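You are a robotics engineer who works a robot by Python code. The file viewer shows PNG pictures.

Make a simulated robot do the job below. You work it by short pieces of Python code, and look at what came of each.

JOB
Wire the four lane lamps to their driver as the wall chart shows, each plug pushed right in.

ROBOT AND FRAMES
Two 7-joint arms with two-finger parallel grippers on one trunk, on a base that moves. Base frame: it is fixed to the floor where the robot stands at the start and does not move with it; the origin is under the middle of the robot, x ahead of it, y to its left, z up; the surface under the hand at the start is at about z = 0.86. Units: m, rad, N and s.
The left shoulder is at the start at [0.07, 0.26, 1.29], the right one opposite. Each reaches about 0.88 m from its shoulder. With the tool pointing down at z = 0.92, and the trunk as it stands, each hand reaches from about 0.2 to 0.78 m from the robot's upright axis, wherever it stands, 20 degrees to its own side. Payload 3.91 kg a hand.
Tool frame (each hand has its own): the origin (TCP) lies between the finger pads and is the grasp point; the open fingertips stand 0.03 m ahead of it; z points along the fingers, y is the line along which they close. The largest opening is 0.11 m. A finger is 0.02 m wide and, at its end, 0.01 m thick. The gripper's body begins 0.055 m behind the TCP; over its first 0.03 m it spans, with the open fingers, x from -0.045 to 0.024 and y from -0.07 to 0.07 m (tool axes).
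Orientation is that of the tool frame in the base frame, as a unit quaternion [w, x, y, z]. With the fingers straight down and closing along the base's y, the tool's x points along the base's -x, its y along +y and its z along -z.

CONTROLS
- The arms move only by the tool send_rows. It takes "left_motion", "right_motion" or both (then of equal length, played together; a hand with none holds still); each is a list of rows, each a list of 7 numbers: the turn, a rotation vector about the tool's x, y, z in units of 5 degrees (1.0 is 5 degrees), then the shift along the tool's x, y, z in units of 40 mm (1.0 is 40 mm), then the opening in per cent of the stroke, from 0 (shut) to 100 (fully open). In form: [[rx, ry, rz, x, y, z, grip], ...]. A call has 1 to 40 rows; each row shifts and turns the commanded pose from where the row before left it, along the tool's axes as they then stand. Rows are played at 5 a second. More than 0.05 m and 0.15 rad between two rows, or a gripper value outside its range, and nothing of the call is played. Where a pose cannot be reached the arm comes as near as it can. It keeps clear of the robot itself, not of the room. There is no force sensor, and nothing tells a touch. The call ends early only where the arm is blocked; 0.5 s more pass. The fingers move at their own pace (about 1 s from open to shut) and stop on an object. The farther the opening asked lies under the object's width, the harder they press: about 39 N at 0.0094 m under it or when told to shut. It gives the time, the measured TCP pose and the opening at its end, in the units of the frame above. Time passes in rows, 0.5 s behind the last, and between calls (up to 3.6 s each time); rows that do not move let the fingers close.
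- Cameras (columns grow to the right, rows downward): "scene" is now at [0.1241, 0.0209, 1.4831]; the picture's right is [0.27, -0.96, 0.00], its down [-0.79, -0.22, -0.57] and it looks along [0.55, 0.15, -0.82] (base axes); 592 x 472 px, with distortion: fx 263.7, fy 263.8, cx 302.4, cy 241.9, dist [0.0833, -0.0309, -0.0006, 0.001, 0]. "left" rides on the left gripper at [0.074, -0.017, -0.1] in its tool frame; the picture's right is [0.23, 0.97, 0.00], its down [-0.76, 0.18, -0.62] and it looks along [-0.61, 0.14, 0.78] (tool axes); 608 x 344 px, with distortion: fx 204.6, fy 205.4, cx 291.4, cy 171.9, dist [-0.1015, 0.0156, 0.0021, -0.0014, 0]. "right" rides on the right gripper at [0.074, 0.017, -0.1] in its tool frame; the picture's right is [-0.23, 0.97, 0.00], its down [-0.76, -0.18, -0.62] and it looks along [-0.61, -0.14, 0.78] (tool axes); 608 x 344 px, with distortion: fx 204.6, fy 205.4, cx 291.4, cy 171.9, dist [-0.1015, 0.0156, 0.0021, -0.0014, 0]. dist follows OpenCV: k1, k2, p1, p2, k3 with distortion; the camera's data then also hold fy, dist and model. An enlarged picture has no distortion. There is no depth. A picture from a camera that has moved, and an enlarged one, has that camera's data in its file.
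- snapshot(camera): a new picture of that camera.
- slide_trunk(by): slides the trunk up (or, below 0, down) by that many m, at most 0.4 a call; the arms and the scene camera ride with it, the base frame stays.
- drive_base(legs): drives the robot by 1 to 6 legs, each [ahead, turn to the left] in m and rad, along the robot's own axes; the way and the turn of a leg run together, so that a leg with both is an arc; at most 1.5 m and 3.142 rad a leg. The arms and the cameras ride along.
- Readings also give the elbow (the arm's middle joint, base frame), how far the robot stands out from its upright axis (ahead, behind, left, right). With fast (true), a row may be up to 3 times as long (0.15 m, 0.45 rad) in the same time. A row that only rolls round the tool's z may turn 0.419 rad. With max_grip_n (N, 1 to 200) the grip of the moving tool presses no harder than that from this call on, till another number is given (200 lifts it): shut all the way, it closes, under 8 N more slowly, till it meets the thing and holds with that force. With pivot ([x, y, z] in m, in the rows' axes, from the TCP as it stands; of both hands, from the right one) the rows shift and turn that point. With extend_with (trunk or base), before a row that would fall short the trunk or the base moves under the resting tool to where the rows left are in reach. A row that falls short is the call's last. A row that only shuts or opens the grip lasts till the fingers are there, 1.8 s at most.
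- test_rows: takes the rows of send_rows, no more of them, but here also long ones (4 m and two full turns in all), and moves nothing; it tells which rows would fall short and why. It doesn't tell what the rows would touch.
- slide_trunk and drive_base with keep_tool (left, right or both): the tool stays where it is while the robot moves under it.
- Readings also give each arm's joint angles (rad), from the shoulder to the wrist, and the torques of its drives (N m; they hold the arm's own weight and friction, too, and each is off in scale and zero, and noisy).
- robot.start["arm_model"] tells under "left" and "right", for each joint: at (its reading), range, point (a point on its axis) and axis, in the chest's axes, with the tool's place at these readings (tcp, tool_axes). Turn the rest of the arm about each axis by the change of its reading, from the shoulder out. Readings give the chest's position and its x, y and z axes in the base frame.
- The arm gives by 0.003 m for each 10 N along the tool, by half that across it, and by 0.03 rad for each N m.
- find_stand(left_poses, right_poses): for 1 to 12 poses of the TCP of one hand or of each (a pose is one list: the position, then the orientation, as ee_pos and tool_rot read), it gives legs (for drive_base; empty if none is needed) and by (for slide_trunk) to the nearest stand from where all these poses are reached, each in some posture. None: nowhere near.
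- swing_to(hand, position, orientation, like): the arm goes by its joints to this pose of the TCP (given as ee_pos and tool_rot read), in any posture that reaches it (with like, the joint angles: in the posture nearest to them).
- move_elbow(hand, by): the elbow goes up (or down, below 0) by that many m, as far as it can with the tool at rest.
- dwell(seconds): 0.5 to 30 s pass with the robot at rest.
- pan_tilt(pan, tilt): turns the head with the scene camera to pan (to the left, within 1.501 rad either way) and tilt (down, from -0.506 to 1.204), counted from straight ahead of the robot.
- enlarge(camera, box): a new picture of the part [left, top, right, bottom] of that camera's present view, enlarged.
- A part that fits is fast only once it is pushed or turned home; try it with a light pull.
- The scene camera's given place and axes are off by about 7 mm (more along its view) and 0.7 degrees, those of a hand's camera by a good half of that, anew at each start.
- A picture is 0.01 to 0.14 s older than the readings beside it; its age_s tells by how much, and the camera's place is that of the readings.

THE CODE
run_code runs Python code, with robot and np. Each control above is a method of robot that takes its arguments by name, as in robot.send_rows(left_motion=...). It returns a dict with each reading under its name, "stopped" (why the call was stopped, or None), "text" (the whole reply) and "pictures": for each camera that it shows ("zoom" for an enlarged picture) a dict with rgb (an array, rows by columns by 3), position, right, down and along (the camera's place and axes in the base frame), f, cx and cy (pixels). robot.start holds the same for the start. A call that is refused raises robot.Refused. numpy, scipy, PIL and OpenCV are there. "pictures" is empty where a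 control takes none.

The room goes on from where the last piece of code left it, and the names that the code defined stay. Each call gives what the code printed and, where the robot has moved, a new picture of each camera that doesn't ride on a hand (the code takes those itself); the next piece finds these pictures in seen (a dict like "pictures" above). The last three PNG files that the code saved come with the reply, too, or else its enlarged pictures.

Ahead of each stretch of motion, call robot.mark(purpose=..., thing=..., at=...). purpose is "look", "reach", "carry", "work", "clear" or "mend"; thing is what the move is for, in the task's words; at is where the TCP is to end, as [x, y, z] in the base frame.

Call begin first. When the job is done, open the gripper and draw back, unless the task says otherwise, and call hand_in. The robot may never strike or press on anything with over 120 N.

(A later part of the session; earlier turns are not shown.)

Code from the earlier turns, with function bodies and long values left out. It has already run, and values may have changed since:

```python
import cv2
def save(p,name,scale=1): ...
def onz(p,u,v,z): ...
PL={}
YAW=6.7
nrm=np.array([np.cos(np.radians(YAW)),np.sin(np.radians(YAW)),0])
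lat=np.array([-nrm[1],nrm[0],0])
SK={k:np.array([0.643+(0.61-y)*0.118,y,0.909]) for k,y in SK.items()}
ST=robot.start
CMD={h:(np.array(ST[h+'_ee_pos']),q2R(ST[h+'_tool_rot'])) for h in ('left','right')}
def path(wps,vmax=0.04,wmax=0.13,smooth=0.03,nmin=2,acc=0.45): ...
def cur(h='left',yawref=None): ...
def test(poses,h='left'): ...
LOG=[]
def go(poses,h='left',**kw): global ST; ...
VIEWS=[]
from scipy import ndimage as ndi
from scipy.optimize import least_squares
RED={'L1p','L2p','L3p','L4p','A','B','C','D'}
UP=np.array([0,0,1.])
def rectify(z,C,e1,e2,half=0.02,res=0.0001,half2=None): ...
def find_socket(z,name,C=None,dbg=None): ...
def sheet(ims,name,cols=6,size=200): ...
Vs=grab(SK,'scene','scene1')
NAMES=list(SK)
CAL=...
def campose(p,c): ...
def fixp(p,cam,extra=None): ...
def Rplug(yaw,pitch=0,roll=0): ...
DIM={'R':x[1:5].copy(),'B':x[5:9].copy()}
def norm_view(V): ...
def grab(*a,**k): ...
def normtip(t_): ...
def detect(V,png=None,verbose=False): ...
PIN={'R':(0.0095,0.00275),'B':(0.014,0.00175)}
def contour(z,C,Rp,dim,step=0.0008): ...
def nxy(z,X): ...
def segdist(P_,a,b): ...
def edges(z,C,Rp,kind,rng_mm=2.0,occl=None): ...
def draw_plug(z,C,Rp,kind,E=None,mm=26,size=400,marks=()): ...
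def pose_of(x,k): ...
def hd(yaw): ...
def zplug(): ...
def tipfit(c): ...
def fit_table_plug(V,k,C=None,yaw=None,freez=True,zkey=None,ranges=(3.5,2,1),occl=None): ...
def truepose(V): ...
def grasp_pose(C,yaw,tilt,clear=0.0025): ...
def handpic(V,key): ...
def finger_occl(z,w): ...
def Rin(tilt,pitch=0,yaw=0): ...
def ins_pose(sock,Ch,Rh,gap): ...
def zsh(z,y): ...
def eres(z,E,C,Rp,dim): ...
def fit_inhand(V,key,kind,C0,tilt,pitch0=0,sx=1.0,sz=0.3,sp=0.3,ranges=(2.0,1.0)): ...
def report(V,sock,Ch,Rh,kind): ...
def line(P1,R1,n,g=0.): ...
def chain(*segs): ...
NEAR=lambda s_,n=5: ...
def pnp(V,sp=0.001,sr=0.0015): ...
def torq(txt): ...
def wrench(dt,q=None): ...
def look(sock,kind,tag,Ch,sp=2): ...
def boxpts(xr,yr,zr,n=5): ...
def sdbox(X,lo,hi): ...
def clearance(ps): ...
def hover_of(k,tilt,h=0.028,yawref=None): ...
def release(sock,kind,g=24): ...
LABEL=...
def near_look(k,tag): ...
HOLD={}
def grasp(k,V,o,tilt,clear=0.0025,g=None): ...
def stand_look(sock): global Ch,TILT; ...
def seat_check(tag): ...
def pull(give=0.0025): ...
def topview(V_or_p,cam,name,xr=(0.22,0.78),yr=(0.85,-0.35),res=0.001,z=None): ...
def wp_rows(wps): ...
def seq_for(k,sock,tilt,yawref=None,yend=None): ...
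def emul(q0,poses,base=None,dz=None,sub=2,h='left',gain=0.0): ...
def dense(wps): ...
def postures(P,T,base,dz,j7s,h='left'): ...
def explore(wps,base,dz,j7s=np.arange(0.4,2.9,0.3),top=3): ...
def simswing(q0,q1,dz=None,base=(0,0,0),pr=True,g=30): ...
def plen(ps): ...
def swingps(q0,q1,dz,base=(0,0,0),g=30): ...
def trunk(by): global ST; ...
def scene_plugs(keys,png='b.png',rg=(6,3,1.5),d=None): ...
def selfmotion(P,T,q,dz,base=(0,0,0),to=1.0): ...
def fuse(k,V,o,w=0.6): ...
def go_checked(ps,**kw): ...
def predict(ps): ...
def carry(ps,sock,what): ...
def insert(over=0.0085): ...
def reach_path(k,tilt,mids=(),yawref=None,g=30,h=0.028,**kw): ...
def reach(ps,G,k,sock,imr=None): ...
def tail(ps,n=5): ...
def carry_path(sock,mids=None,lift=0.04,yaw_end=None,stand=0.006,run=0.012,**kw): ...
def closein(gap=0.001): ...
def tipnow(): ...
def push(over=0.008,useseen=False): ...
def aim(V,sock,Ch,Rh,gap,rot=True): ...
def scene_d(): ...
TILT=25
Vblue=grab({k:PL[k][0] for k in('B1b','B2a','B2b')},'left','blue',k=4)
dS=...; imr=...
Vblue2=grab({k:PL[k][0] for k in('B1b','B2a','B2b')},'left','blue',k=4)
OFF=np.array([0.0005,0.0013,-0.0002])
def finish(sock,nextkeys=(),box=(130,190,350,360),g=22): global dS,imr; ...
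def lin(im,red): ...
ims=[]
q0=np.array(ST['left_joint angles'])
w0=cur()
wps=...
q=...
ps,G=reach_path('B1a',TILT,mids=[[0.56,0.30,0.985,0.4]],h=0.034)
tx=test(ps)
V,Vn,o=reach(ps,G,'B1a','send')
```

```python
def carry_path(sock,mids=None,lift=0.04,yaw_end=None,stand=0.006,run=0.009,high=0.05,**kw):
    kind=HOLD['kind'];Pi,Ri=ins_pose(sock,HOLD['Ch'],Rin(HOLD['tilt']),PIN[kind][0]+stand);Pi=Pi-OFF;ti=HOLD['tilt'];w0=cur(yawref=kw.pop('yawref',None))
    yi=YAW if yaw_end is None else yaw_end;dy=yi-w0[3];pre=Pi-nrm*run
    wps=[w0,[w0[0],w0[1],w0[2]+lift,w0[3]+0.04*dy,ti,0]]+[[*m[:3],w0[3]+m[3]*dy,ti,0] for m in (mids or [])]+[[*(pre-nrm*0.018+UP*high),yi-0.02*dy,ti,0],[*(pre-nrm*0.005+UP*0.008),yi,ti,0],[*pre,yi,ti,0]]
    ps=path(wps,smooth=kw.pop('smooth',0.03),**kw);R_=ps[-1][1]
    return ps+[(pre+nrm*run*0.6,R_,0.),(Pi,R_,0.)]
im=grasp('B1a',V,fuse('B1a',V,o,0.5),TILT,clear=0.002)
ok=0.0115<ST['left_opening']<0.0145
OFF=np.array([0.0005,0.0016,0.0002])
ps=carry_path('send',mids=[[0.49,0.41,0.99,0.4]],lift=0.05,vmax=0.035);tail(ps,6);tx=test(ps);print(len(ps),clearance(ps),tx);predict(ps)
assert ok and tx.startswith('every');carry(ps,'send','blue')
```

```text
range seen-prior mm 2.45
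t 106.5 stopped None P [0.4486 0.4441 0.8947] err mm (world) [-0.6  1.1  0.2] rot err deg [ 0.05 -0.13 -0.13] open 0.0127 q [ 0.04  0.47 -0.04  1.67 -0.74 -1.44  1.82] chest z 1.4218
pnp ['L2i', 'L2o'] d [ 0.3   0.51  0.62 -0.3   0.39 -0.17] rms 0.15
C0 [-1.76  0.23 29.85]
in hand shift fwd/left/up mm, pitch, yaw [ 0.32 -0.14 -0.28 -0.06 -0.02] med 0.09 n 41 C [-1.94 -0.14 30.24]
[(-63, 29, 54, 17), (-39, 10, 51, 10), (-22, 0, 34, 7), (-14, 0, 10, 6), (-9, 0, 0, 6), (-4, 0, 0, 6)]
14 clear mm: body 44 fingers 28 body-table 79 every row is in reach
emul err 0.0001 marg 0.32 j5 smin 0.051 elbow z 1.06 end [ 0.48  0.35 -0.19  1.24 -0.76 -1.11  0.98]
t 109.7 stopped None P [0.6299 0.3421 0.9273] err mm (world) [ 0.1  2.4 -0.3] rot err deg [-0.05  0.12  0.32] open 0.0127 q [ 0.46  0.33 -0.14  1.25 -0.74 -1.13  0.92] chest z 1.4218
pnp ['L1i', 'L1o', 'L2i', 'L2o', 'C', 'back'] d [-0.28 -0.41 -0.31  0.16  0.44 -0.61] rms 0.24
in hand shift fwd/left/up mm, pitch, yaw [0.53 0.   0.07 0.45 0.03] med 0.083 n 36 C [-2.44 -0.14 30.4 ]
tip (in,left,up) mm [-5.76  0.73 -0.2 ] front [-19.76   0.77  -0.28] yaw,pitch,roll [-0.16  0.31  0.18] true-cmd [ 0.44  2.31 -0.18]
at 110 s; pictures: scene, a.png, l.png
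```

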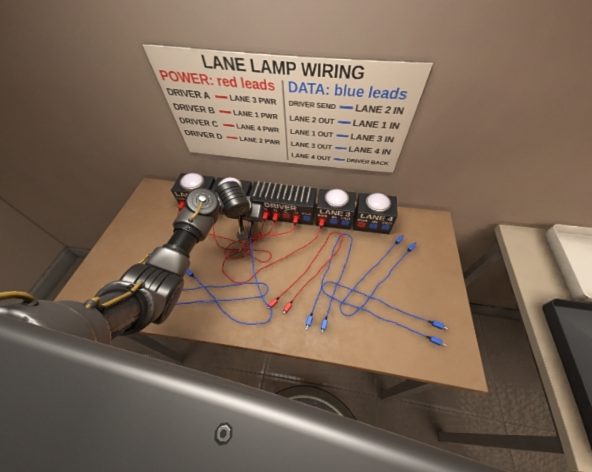

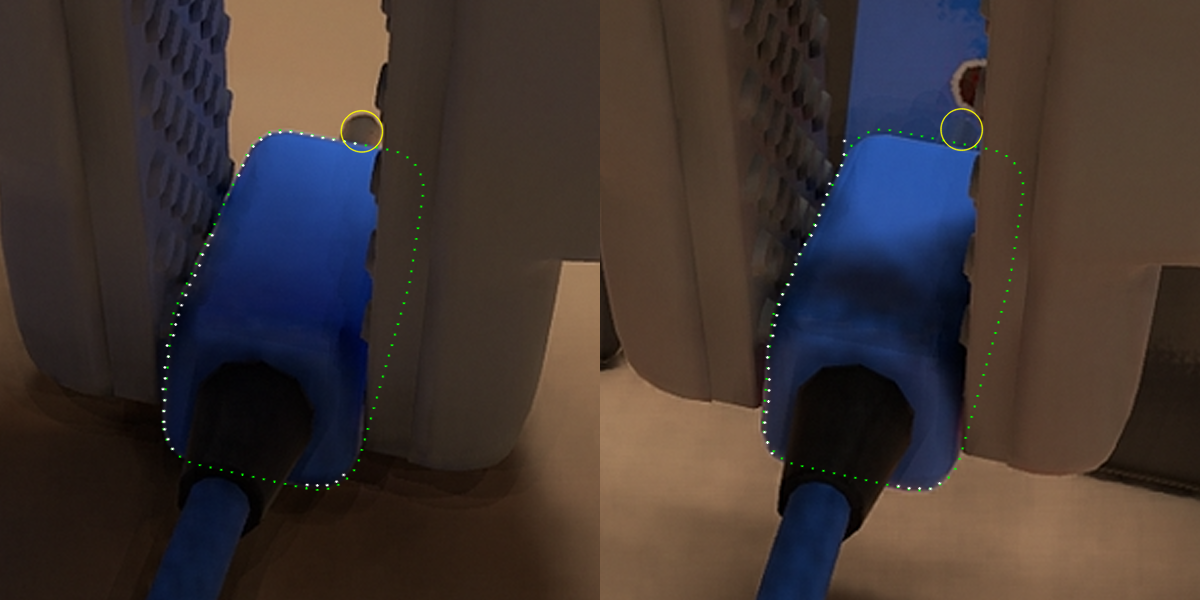

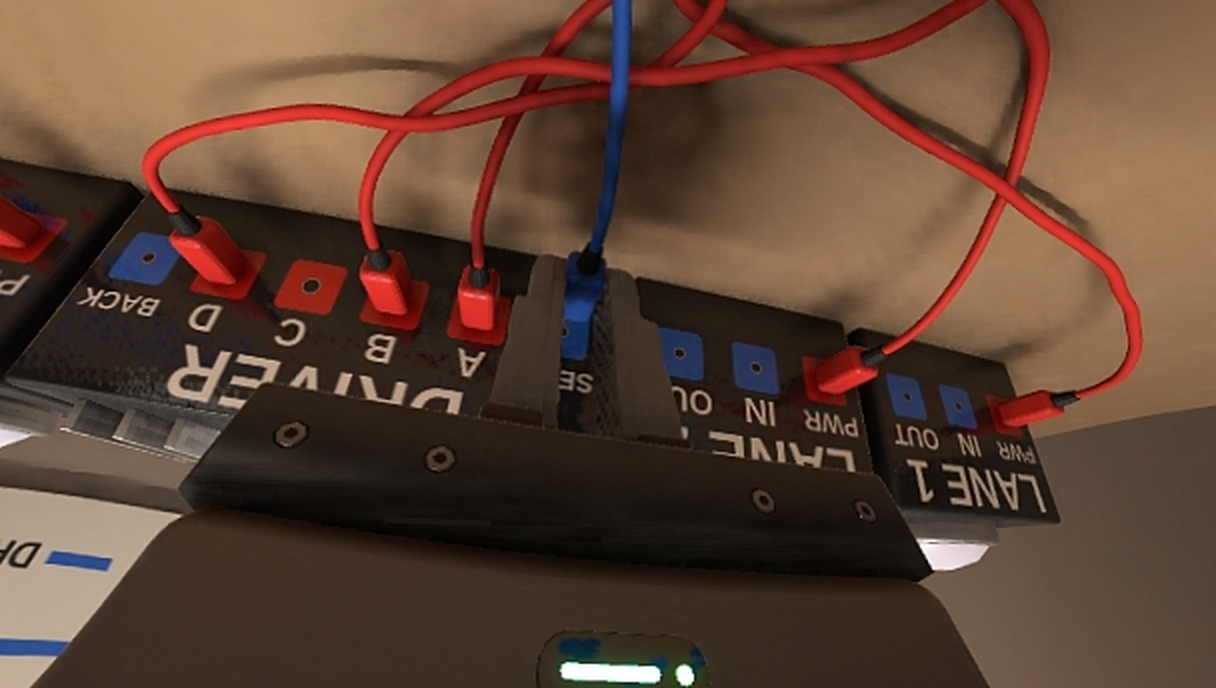

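```python
def enter(depth=0.005):
    sock,kind,V=HOLD['sock'],HOLD['kind'],HOLD['V'];lp=PIN[kind][0];tq=HOLD['tq0']
    P1,R1=aim(V,sock,HOLD['Ch'],Rin(HOLD['tilt']),lp+0.002);P2,R2=aim(V,sock,HOLD['Ch'],Rin(HOLD['tilt']),lp-depth)
    robot.mark(purpose='work',thing='push plug into '+LABEL[sock],at=[float(v) for v in ins_pose(sock,HOLD['Ch'],Rin(HOLD['tilt']),0)[0]])
    go(chain((P1,R1,2,0),(P2,R2,2,0)));print('force',wrench(torq(LOG[-1])-tq).round(1));im0=HOLD['im2'];stand_look(sock);HOLD['tq0']=tq;print(tipnow()*1e3)
    sheet([im0,HOLD['im2']],'a.png',2,600)
print(tipnow()*1e3);enter()
```

```text
[-6.2852  0.7138 -0.4855]
t 110.7 stopped None P [0.6394 0.343  0.9267] err mm (world) [-1.6  2.9 -1.3] rot err deg [ 0.2   0.12 -0.3 ] open 0.0127 q [ 0.49  0.33 -0.16  1.2  -0.72 -1.11  0.9 ] chest z 1.4218
force [ 1.8  0.3 -0.1]
pnp ['L1i', 'L1o', 'L2i', 'L2o', 'C', 'back'] d [-0.86  0.35  0.52 -0.37  0.53  0.46] rms 0.19
in hand shift fwd/left/up mm, pitch, yaw [ 0.45 -0.03  0.02  0.05  0.04] med 0.073 n 34 C [-2.35 -0.17 30.41]
tip (in,left,up) mm [ 4.35 -0.05 -0.02] front [-9.65 -0.12 -0.02] yaw,pitch,roll [ 0.3   0.   -0.34] true-cmd [-0.65  2.15 -0.2 ]
[ 3.9076 -0.0404 -0.0727]
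at 111 s; pictures: scene, a.png
```

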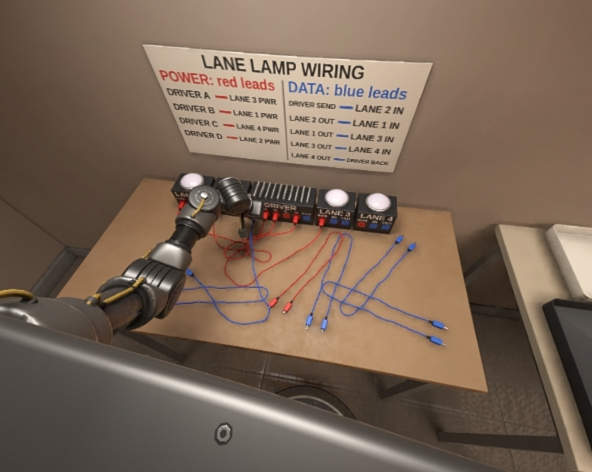

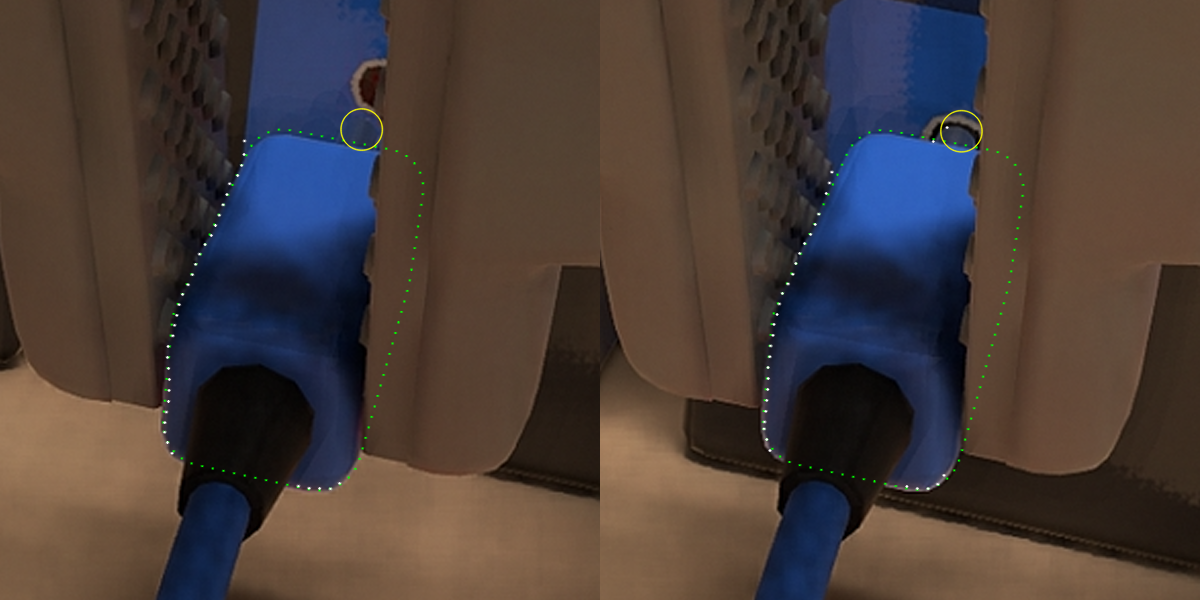

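```python
def push(over=0.008,useseen=False):
    sock,kind,V=HOLD['sock'],HOLD['kind'],HOLD['V'];lp=PIN[kind][0]
    Ch_,Rh_=(HOLD['Ch2'],HOLD['Rh2']) if useseen else (HOLD['Ch2'],Rin(HOLD['tilt']))
    P1,R1=aim(V,sock,Ch_,Rh_,lp+0.002);P2,R2=aim(V,sock,Ch_,Rh_,lp-0.004);P3,R3=aim(V,sock,Ch_,Rh_,-over)
    robot.mark(purpose='work',thing='push plug into '+LABEL[sock],at=[float(v) for v in ins_pose(sock,Ch_,Rh_,0)[0]])
    t0=tipnow()[0];segs=([(P1,R1,2,0)] if t0<-0.003 else [])+([(P2,R2,2,0)] if t0<0.002 else [])
    go(chain(*segs,(P3,R3,int(np.ceil((lp-0.004+over)/0.0036)),0)))
    return seat_check('in')
def insert(over=0.009):
    if np.linalg.norm(HOLD['Ch2']-HOLD['Ch'])<0.0008: HOLD['Ch2']=HOLD['Ch']
    d,F=push(over);dc=d+HOLD['f'][2]/np.tan(np.radians(50-HOLD['tilt']));print('depth (ray-corrected)',round(dc,2),'give',round(HOLD['give']*1e3,1))
    ok=dc>-0.25 and abs(HOLD['f'][2])<0.8 and F>12
    if ok:
        d2,F2=pull(0.003);print('after pull',round(d2-d,2),'mm');ok=d2-d>-0.25
    sheet([HOLD['im2'],HOLD['im3']],'a.png',2,600);return ok
finish('send')
```

```text
t 112.4 stopped None P [0.6512 0.3433 0.9286] err mm (world) [-8.8  1.2  0.6] rot err deg [-0.01  0.84  0.27] open 0.0127 q [ 0.55  0.32 -0.18  1.12 -0.69 -1.1   0.87] chest z 1.4214
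force [22.4 -0.3 -3.3]
pnp ['L1i', 'L1o', 'L2i', 'L2o', 'C', 'back'] d [ 0.09 -0.7   0.3  -0.12  1.07  1.31] rms 0.27
in hand shift fwd/left/up mm, pitch, yaw [ 0.5  -0.05  0.03  0.04  0.02] med 0.069 n 28 C [-2.41 -0.18 30.43]
tip (in,left,up) mm [15.11 -0.09 -0.18] front [ 1.12 -0.06  0.01] yaw,pitch,roll [-0.13 -0.75  0.31] true-cmd [-8.68  2.07  0.16]
depth (ray-corrected) 1.13 give -8.7
t 113.3 stopped None P [0.6508 0.3432 0.9281] err mm (world) [2.4 2.3 0.1] rot err deg [ 0.08  0.24 -0.  ] open 0.0127 q [ 0.52  0.33 -0.18  1.16 -0.69 -1.1   0.88] chest z 1.4225
force [ 2.6 -0.6 -0.7]
pnp ['L1i', 'L1o', 'L2i', 'L2o', 'C', 'back'] d [ 0.29 -0.44 -0.02 -0.2   1.64  0.82] rms 0.22
in hand shift fwd/left/up mm, pitch, yaw [ 0.5  -0.03  0.04  0.17  0.02] med 0.068 n 29 C [-2.41 -0.16 30.42]
tip (in,left,up) mm [15.11 -0.04 -0.01] front [ 1.11 -0.05 -0.05] yaw,pitch,roll [0.04 0.15 0.12] true-cmd [ 2.64  2.07 -0.33]
after pull -0.0 mm
t 115.0 stopped None P [0.6377 0.3413 0.9635] err mm (world) [1.3 1.6 0.5] rot err deg [ 0.01 -0.09  0.03] open 0.0237 q [ 0.5   0.29 -0.04  1.3  -0.86 -1.24  0.95] chest z 1.422
pnp ['L1i', 'L1o', 'L2i', 'L2o', 'C', 'back'] d [ 0.29 -0.31  0.43 -0.01  0.65  0.09] rms 0.3
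pnp ['C', 'back', 'L3i', 'L3o', 'L4p', 'L4i', 'L4o'] d [-0.09  0.53 -0.43 -0.4  -0.14  0.43] rms 0.16
at 115 s; pictures: scene, a.png, c.png
```

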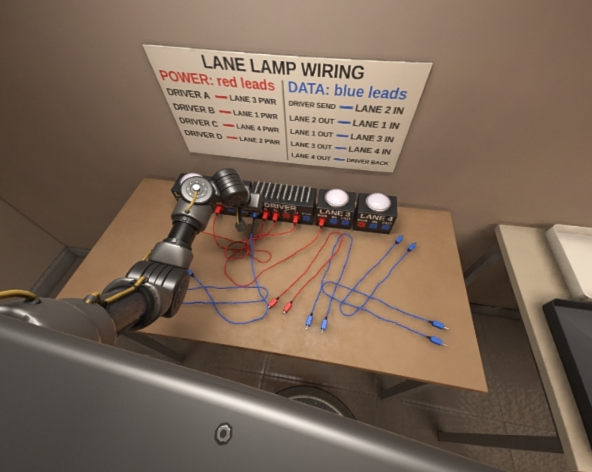

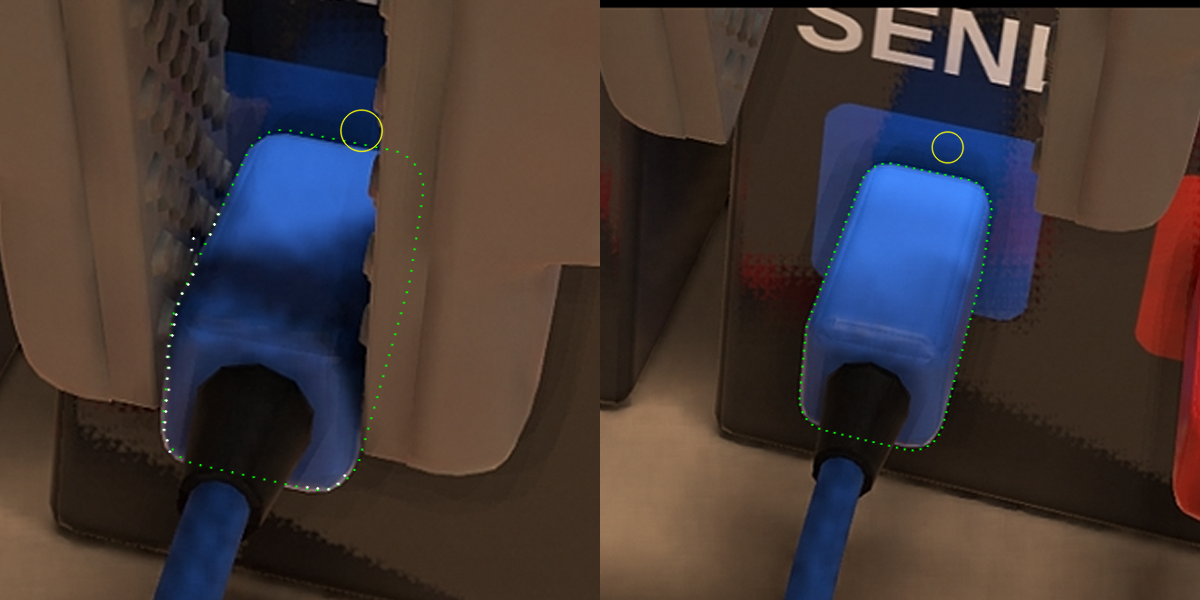

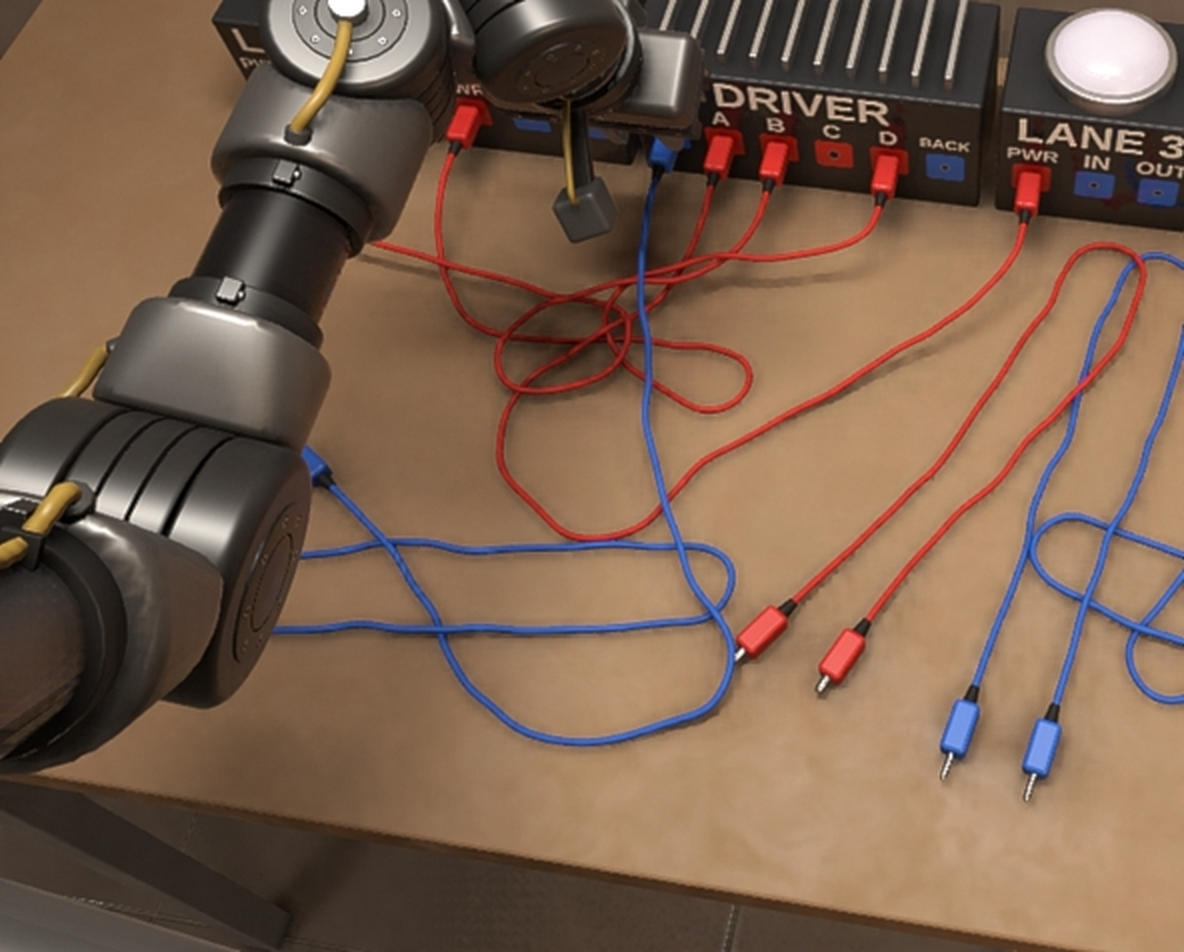

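```python
ps,G=reach_path('B1b',TILT,mids=[[0.53,0.39,0.98,0.45]],h=0.03);tx=test(ps);print(len(ps),clearance(ps),tx);predict(ps)
assert tx.startswith('every')
V,Vn,o=reach(ps,G,'B1b','L2i')
```

```text
10 clear mm: body 69 fingers 30 body-table 95 every row is in reach
emul err 0.0000 marg 0.37 j6 smin 0.060 elbow z 1.05 end [-0.08  0.33  0.21  1.86 -0.73 -1.59  1.69]
t 117.4 stopped None P [0.4016 0.4539 0.9199] err mm (world) [-0.2  1.7 -1.8] rot err deg [ 0.22 -0.08 -0.11] open 0.0328 q [-0.09  0.33  0.21  1.86 -0.72 -1.58  1.67] chest z 1.4209
pnp ['L2p', 'L2i'] d [-1.44  1.38  1.08 -2.45 -0.45  0.15] rms 44.47
B1b free z [0.4178 0.4805 0.8676] dz mm -0.56 64.53 rms 0.069 85 moved [ 4.   4.5 -0.6]
true-cmd [2.3  2.9  0.02]
at 117 s; pictures: scene, a.png, l.png
```

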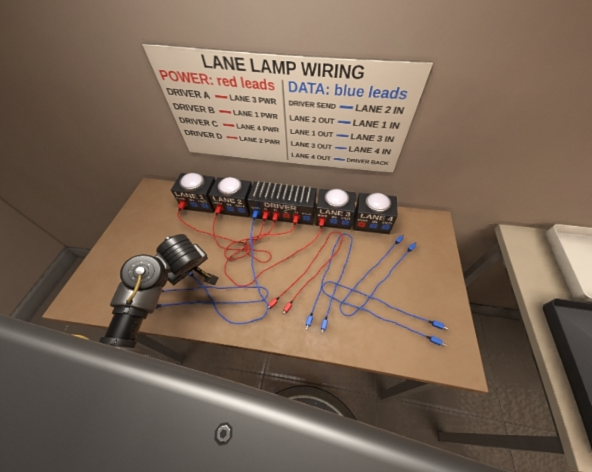

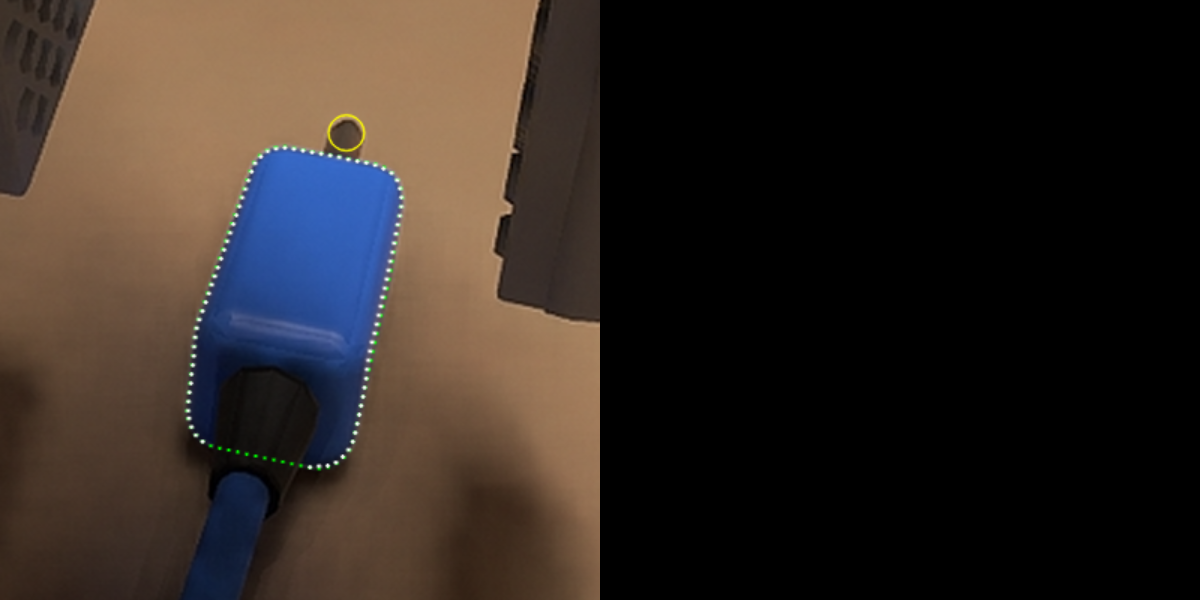

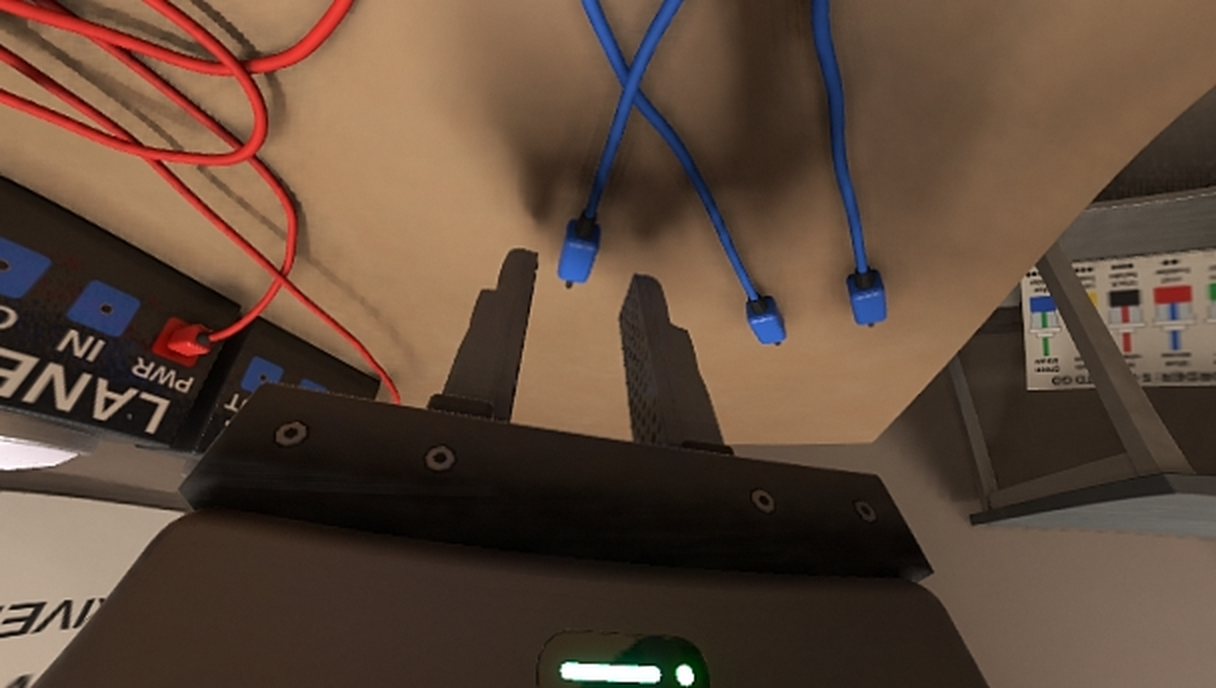

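```python
FILLED={'A','L3p','L1p','B','L2p','D','send'}
LH=0.0205;LDEP=[0.0003]
def labelpt(n): return SK[n]+UP*LH+nrm*LDEP[0]
def white(im): return cv2.GaussianBlur(im.astype(np.float32).min(2),(0,0),2.0)
def make_templates():
    global TPL;TPL={}
    for n in NAMES:
        im,a,b=rectify(fixp(Vs['z'][n],'scene',Vs['d']),labelpt(n),-lat,-UP,0.017 if len(n)>1 else 0.010,half2=0.007);TPL[n]=white(im)
def find_label(z,n):
    C=labelpt(n);t=TPL[n];hx=(t.shape[1]-1)/2*1e-4+0.004
    im,a,b=rectify(z,C,-lat,-UP,hx,half2=0.011)
    if ((im[20:-20,20:-20,1]==255)&(im[20:-20,20:-20,0]==0)).mean()>0.02: return None
    r_=cv2.matchTemplate(white(im),t,cv2.TM_CCOEFF_NORMED);j,i=np.unravel_index(r_.argmax(),r_.shape)
    if r_.max()<0.9 or min(i,j)<1 or i>r_.shape[1]-2 or j>r_.shape[0]-2: return None
    pk=lambda a_,b_,c_:0.5*(a_-c_)/(a_-2*b_+c_)
    di=i+pk(*r_[j,i-1:i+2])-(r_.shape[1]-1)/2;dj=j+pk(*r_[j-1:j+2,i])-(r_.shape[0]-1)/2
    X=C-lat*di*1e-4-UP*dj*1e-4;return dict(xy=nxy(z,X),X=X,score=float(r_.max()))
def detect(V,png=None,verbose=False):
    V['obs']={};V['lab']={}
    for n,z in V['z'].items():
        if n in SK and n not in FILLED:
            r_=find_socket(fixp(z,V['cam'],V.get('d')),n)
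            if r_ and np.linalg.norm(r_['X']-SK[n])<0.009 and abs(r_['dia']-(8 if n in RED else 6.4))<0.7: V['obs'][n]=r_
        if n[0]=='#':
            r_=find_label(fixp(z,V['cam'],V.get('d')),n[1:])
            if r_: V['lab'][n[1:]]=r_
    return list(V['obs'])
_grab2=grab
def grab(points,cam='left',tag='',k=6.0):
    if all(n in SK for n in points): points={**{n:X for n,X in points.items() if n not in FILLED},**{'#'+n:labelpt(n) for n in points}}
    return _grab2(points,cam,tag,k)
def pnp(V,sp=0.001,sr=0.0015,use=(1,1),quiet=False):
    A=[(SK[n],o['xy'],1.0,n) for n,o in V['obs'].items() if use[0]]+[(labelpt(n),o['xy'],1.6,'#'+n) for n,o in V.get('lab',{}).items() if use[1]]
    V['n']=len(A)
    if not A: V['d']=np.zeros(6);return
    X=np.array([a[0] for a in A]);xy=np.array([a[1] for a in A]);w=np.array([a[2] for a in A])
    def f(d):
        d=d*1e-3;o,Rc=campose(V['full'],CAL[V['cam']]+d);Y=(X-o)@Rc;rg=np.linalg.norm(Y,axis=1)
        e=(Y[:,:2]/Y[:,2:]-xy)*(Y[:,2]**2/rg)[:,None];return np.r_[(e/(w*(0.00006+0.00015*rg))[:,None]).ravel(),d/np.r_[[sp]*3,[sr]*3]]
    r_=least_squares(f,np.zeros(6),loss='soft_l1',f_scale=2);V['d']=r_.x*1e-3
    if not quiet: print('pnp',' '.join(a[3] for a in A),'d',r_.x.round(2),'rms',np.sqrt((r_.fun[:-6]**2).mean()).round(2))
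old=[V_ for V_ in VIEWS if V_['tag'] in('start','standA','relA','standL3p','standB','standL2p','standD','standsend','relB')]
for dep in(0.0,0.0003,0.0006):
    LDEP[0]=dep;make_templates();errs=[]
    for V_ in old:
        for n,z in V_['z'].items():
            r_=find_label(fixp(z,'left',V_['d']),n)
            if r_ and n in V_['obs']: errs.append([(r_['X']-labelpt(n))@lat*1e3,(r_['X']-labelpt(n))[2]*1e3,r_['score']])
    errs=np.array(errs);print(dep,len(errs),errs.mean(0),errs.std(0))
```

```text
0.0 62 [-0.0646  0.1097  0.977 ] [0.4054 0.1313 0.0078]
0.0003 61 [-0.0877  0.2011  0.9769] [0.1696 0.0967 0.0078]
0.0006 58 [-0.1018  0.2898  0.9758] [0.1381 0.102  0.0077]
at 117 s; pictures: none, as the robot has not moved
```

```python
LDEP[0]=0.0003;make_templates()
_fl=find_label
def find_label(z,n):
    r_=_fl(z,n)
    if r_: r_['X']=r_['X']+lat*0.00009-UP*0.0002;r_['xy']=nxy(z,r_['X'])
    return r_
V,Vn,o=near_look('B1b','nearB1b2')
def fuse(k,V,o,w=0.6):
    oc=campose(V['full'],CAL['left']+V['d'])[0];d=(o[0]-oc);r1=np.linalg.norm(d);d=d/r1
    rp=(zplug()-oc[2])/d[2];print('range seen-plane mm',round((r1-rp)*1e3,2));return (oc+d*(w*rp+(1-w)*r1),)+tuple(o[1:])
im=grasp('B1b',V,fuse('B1b',V,o,0.5),TILT,clear=0.002)
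ok=0.0115<ST['left_opening']<0.0145
OFF=np.array([0.0003,0.002,0.0])
ps=carry_path('L2i',mids=[[0.48,0.45,0.985,0.4]],lift=0.05,vmax=0.035);tail(ps,6);tx=test(ps);print(len(ps),clearance(ps),tx);predict(ps)
assert ok and tx.startswith('every');carry(ps,'L2i','blue');print(tipnow()*1e3)
```

```text
pnp L2i #L2p #L2i d [ 0.39  0.52  0.26 -0.27  0.34 -0.28] rms 0.15
B1b free z [0.4157 0.4797 0.8666] dz mm -1.52 64.56 rms 0.068 85 moved [ 1.8  3.7 -1.5]
true-cmd [ 0.18  2.17 -0.8 ]
range seen-plane mm 2.41
t 119.4 stopped None P [0.409  0.4652 0.8926] err mm (world) [-0.2  1.1 -1.5] rot err deg [ 0.16 -0.06  0.23] open 0.0128 q [-0.07  0.44  0.07  1.74 -0.64 -1.48  1.77] chest z 1.4209
pnp L1o L2i #L2p d [-0.35  0.86  0.72 -0.83  0.02 -0.12] rms 0.26
C0 [-1.19  0.16 29.7 ]
in hand shift fwd/left/up mm, pitch, yaw [-0.56  0.13 -0.2  -0.07 -0.06] med 0.062 n 38 C [-0.6   0.13 29.65]
[(-61, 9, 52, 17), (-38, 3, 50, 10), (-22, 0, 34, 7), (-14, 0, 10, 6), (-9, 0, 0, 6), (-4, 0, 0, 6)]
15 clear mm: body 39 fingers 26 body-table 79 every row is in reach
emul err 0.0001 marg 0.36 j6 smin 0.058 elbow z 1.05 end [ 0.44  0.36  0.12  1.18 -0.76 -1.11  0.66]
t 122.8 stopped None P [0.6212 0.4354 0.9283] err mm (world) [-0.6  1.7  0.4] rot err deg [-0.02  0.13 -0.04] open 0.0127 q [ 0.44  0.37  0.12  1.17 -0.76 -1.1   0.68] chest z 1.422
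pnp L1i L1o L2o C #L1p #L1i #L1o #L2o #send #A #B #C d [ 0.02  0.43 -0.31 -0.78  1.21  0.14] rms 0.41
in hand shift fwd/left/up mm, pitch, yaw [ 0.4  -0.01  0.04  0.22  0.03] med 0.082 n 38 C [-0.98  0.12 29.79]
tip (in,left,up) mm [-6.05  0.39  1.71] front [-20.05   0.36   1.69] yaw,pitch,roll [0.16 0.11 0.05] true-cmd [0.11 2.23 1.65]
[-6.4511  0.3879  1.5704]
at 123 s; pictures: scene, a.png, l.png
```

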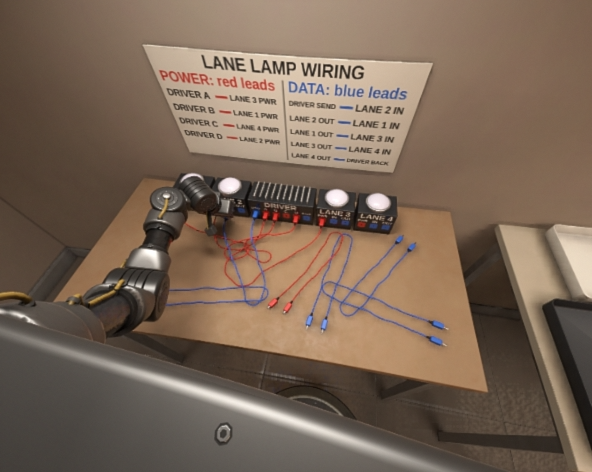

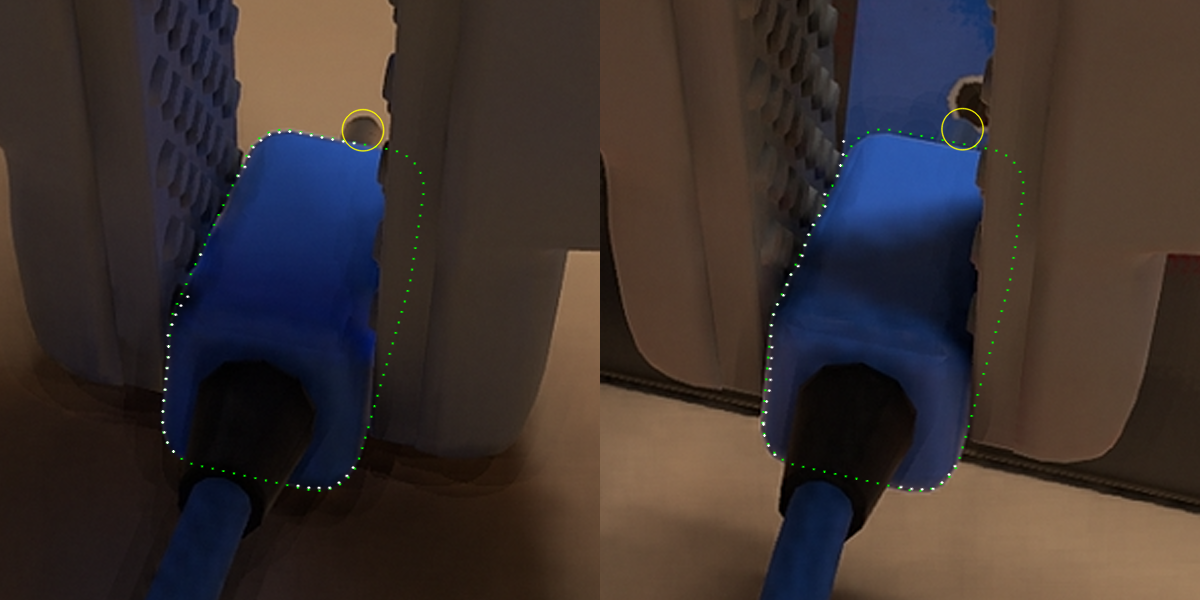

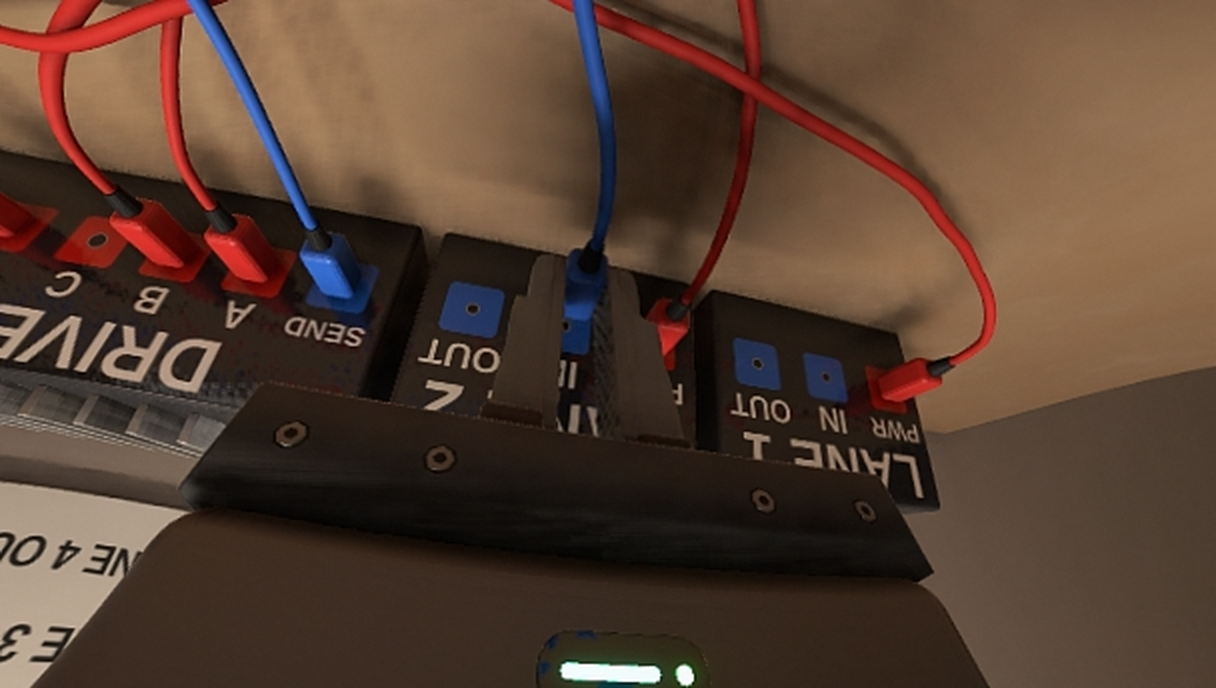

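```python
_release=release
def release(sock,kind,g=24):
    FILLED.add(sock);return _release(sock,kind,g)
def enter_finish(sock,**kw):
    enter();t_=tipnow()
    if t_[0]>0.003 and np.linalg.norm(t_[1:])<0.0008: finish(sock,**kw)
    else: print('NOT ENTERED')
enter_finish('L2i',nextkeys=())
```

```text
t 124.0 stopped None P [0.6317 0.4362 0.9259] err mm (world) [-1.5  1.6 -0.5] rot err deg [-0.08  0.31 -0.09] open 0.0127 q [ 0.48  0.37  0.09  1.11 -0.73 -1.08  0.65] chest z 1.4219
force [ 0.6 -0.9  1.6]
pnp L1i L1o L2o C #L1p #L1i #L1o #L2o #send #A #B d [-0.63  0.88 -0.05 -0.95  1.    0.69] rms 0.44
in hand shift fwd/left/up mm, pitch, yaw [ 0.32 -0.03  0.01 -0.21  0.02] med 0.092 n 37 C [-0.88  0.09 29.78]
tip (in,left,up) mm [ 4.34 -0.03 -0.33] front [-9.66 -0.07 -0.22] yaw,pitch,roll [ 0.17 -0.42  0.08] true-cmd [-0.79  2.09  1.39]
[ 4.0251 -0.0051 -0.2267]
t 125.6 stopped None P [0.644  0.4369 0.9274] err mm (world) [-8.   0.3  0.9] rot err deg [0.1  0.69 0.03] open 0.0127 q [ 0.53  0.37  0.05  1.01 -0.69 -1.04  0.61] chest z 1.4223
force [17.6  0.5  0. ]
pnp L1i L1o L2o C #L1p #L1i #L1o #L2o #send #A #B d [ 1.05 -0.16 -0.36 -0.39  1.29  0.39] rms 0.41
in hand shift fwd/left/up mm, pitch, yaw [ 0.32 -0.02  0.02  0.01  0.  ] med 0.06 n 32 C [-0.9   0.1  29.77]
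tip (in,left,up) mm [15.93 -0.02 -0.49] front [ 1.93  0.02 -0.37] yaw,pitch,roll [-0.17 -0.49 -0.11] true-cmd [-8.    2.31  1.21]
depth (ray-corrected) 1.14 give -8.0
t 126.6 stopped None P [0.6436 0.4367 0.927 ] err mm (world) [2.5 1.2 0.5] rot err deg [-0.09  0.1   0.07] open 0.0127 q [ 0.51  0.38  0.06  1.06 -0.7  -1.05  0.62] chest z 1.4226
force [-0.8 -1.6  0.8]
pnp L1i L1o L2o C #L1p #L1i #L1o #L2o #send #A #B d [ 0.3  -0.15 -0.05 -0.34  1.32 -1.03] rms 0.35
in hand shift fwd/left/up mm, pitch, yaw [ 0.41 -0.03  0.02  0.01  0.01] med 0.064 n 33 C [-0.98  0.09 29.8 ]
tip (in,left,up) mm [15.99 -0.05 -0.35] front [ 1.99 -0.05 -0.4 ] yaw,pitch,roll [-0.03  0.21  0.02] true-cmd [2.65 2.13 0.84]
after pull 0.06 mm
t 128.1 stopped None P [0.6298 0.4371 0.9634] err mm (world) [0.7 2.8 1.9] rot err deg [-0.04 -0.01 -0.08] open 0.024 q [ 0.48  0.35  0.19  1.22 -0.87 -1.19  0.71] chest z 1.4226
pnp L1i L1o L2o C #L1p #L1i #L1o #L2i #L2o #send #A #B #C d [ 0.72  0.06 -0.31 -0.83  0.99  0.36] rms 0.46
pnp L1i L2o C back L3i L3o L4p L4i L4o #L2o #send #A #B #C #D #back #L3p #L3i #L3o #L4p #L4i #L4o d [-0.13  0.26 -0.51 -0.73 -0.05  0.22] rms 0.21
at 128 s; pictures: scene, a.png, c.png
```

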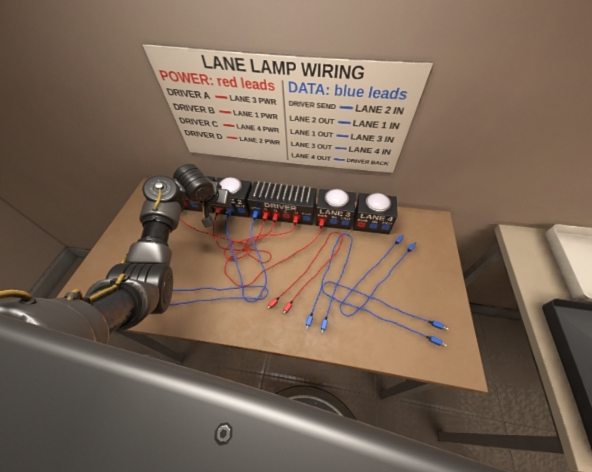

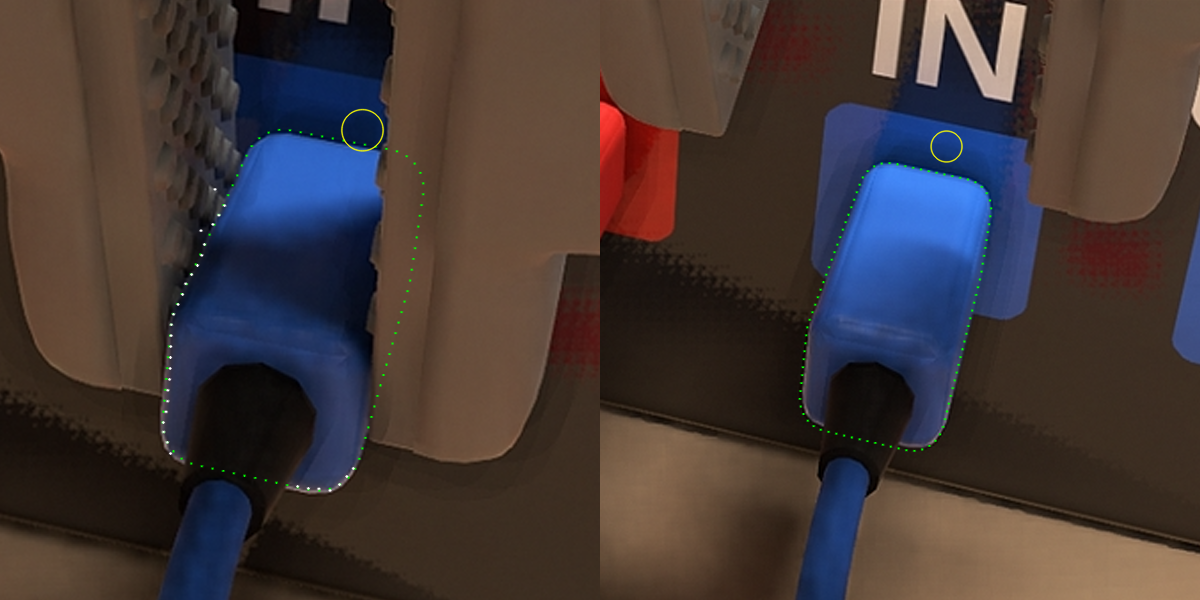

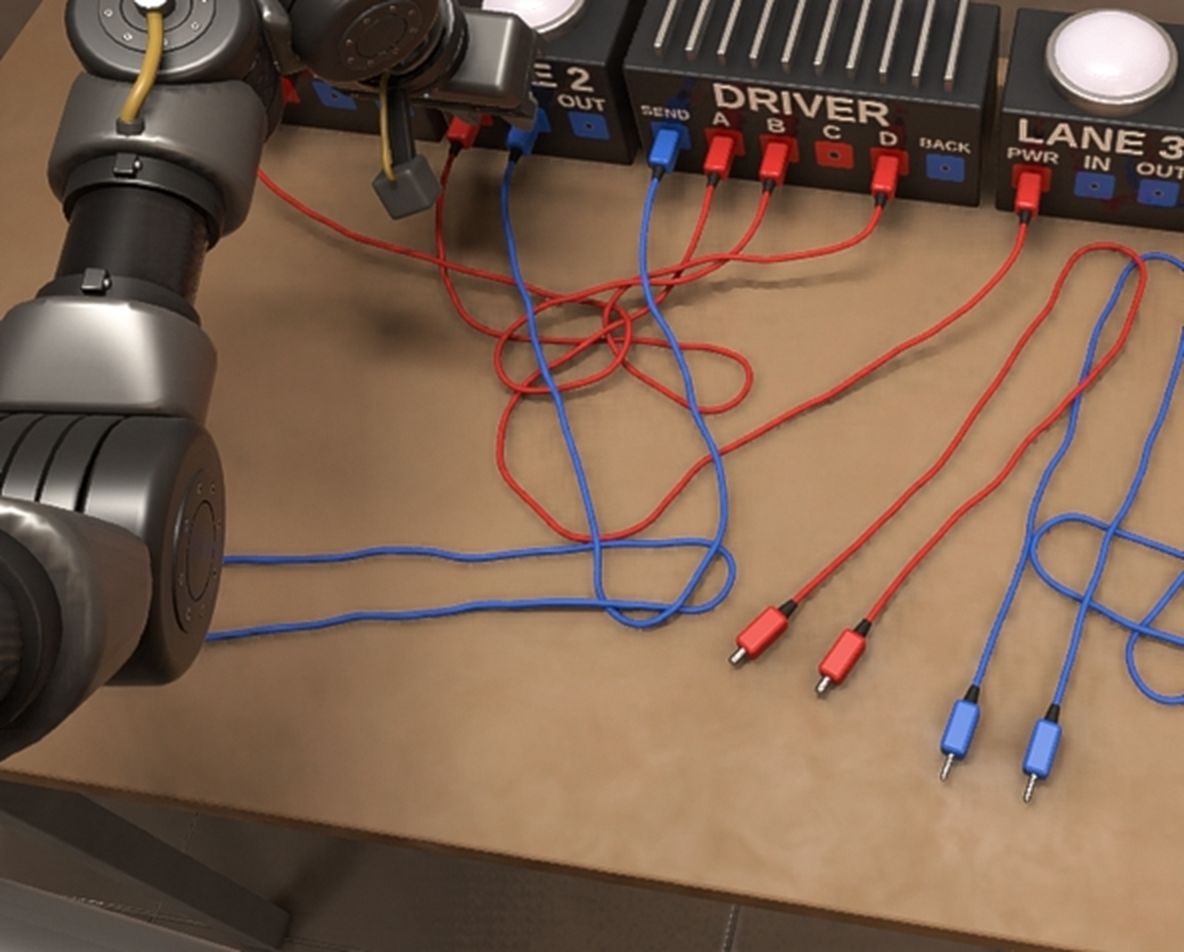

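```python
def coarse(V,k,C0,yaw0,span=50):
    z=fixp(V['z'][k],V['cam'],V.get('d'));kind=k[0];d=(C0-z['position'])@z['along'];ppm=z['f']/d*1e-3
    m=(lin(z['rgb'],kind=='R')>26).astype(np.uint8);ks=int(7*ppm)|1
    m=cv2.morphologyEx(cv2.morphologyEx(m,cv2.MORPH_CLOSE,np.ones((3,3),np.uint8)),cv2.MORPH_OPEN,cv2.getStructuringElement(cv2.MORPH_ELLIPSE,(ks,ks)))
    lab,n=ndi.label(m)
    if n==0: return C0,yaw0
    cs=np.array(ndi.center_of_mass(m,lab,range(1,n+1)))[:,::-1];Xs=[onz(z,*c,zplug()+0.001) for c in cs];i=int(np.argmin([np.linalg.norm(X-C0) for X in Xs]));C=Xs[i].copy();C[2]=zplug()
    mi=lab==i+1;best=None
    for yw in np.arange(yaw0-span,yaw0+span+1,4):
        P_,_,_=contour(z,C,Rplug(yw),DIM[kind],0.002);pm=np.zeros(mi.shape,np.uint8);cv2.fillConvexPoly(pm,np.round(P_*z['f']+[z['cx'],z['cy']]).astype(np.int32),1)
        iou=(pm&mi).sum()/(pm|mi).sum()
        if best is None or iou>best[0]: best=(iou,yw)
    return C,best[1]
def near_look(k,tag,kz=4):
    V=grab(SK,'left',tag);detect(V);pnp(V);Vn=grab({k:PL[k][0]},'left',tag+'_pl',k=kz);Vn['d']=V['d']
    C,yw=coarse(Vn,k,*PL[k])
    o=fit_table_plug(Vn,k,C=C,yaw=yw,freez=True);print(k,'free z',o[0],'dz mm',round((o[0][2]-zplug())*1e3,2),round(o[1],2),'rms',round(o[2],3),o[4],'moved',((o[0]-PL[k][0])*1e3).round(1),round(o[1]-PL[k][1],1))
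    Pt,Rt=truepose(V);print('true-cmd',((Pt-CMD['left'][0])*1e3).round(2))
    return V,Vn,o
def scene_plugs(keys,png='b.png',rg=(4,2,1.2),d=None):
    Vp=grab({k:PL[k][0] for k in keys},'scene','sp');Vp['d']=np.zeros(6) if d is None else d;ims=[]
    for k in keys:
        C,yw=coarse(Vp,k,*PL[k],span=70)
        o=fit_table_plug(Vp,k,C=C,yaw=yw,freez=False,ranges=rg);print(k,o[0],round(o[1],1),'rms',round(o[2],2),o[4],'moved',((o[0]-PL[k][0])*1e3).round(1));ims.append(o[3])
        if o[2]<0.35 and o[4]>60: PL[k]=(o[0],o[1])
        else: print('  poor fit, kept old')
    sheet(ims,png,min(4,len(ims)),300)
ps,G=reach_path('B2a',TILT,mids=[[0.52,0.46,0.975,0.3],[0.42,0.49,0.955,0.7]],h=0.03);tx=test(ps);print(len(ps),clearance(ps),tx);predict(ps)
assert tx.startswith('every')
V,Vn,o=reach(ps,G,'B2a','L2o')
```

```text
16 clear mm: body 61 fingers 26 body-table 95 every row is in reach
emul err 0.0000 marg 0.14 j6 smin 0.069 elbow z 1.07 end [-0.1   0.34  0.27  1.79 -0.3  -1.84  1.95]
t 131.8 stopped None P [0.3411 0.5149 0.9225] err mm (world) [0.2 1.1 0.8] rot err deg [-0.23  0.14  0.08] open 0.0327 q [-0.09  0.34  0.28  1.8  -0.3  -1.85  1.94] chest z 1.4215
B2a free z [0.3313 0.5415 0.8667] dz mm -1.49 110.94 rms 0.235 86 moved [-0.3  2.7 -1.5] 0.5
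true-cmd [0.5  1.68 1.29]
at 132 s; pictures: scene, a.png, l.png
```

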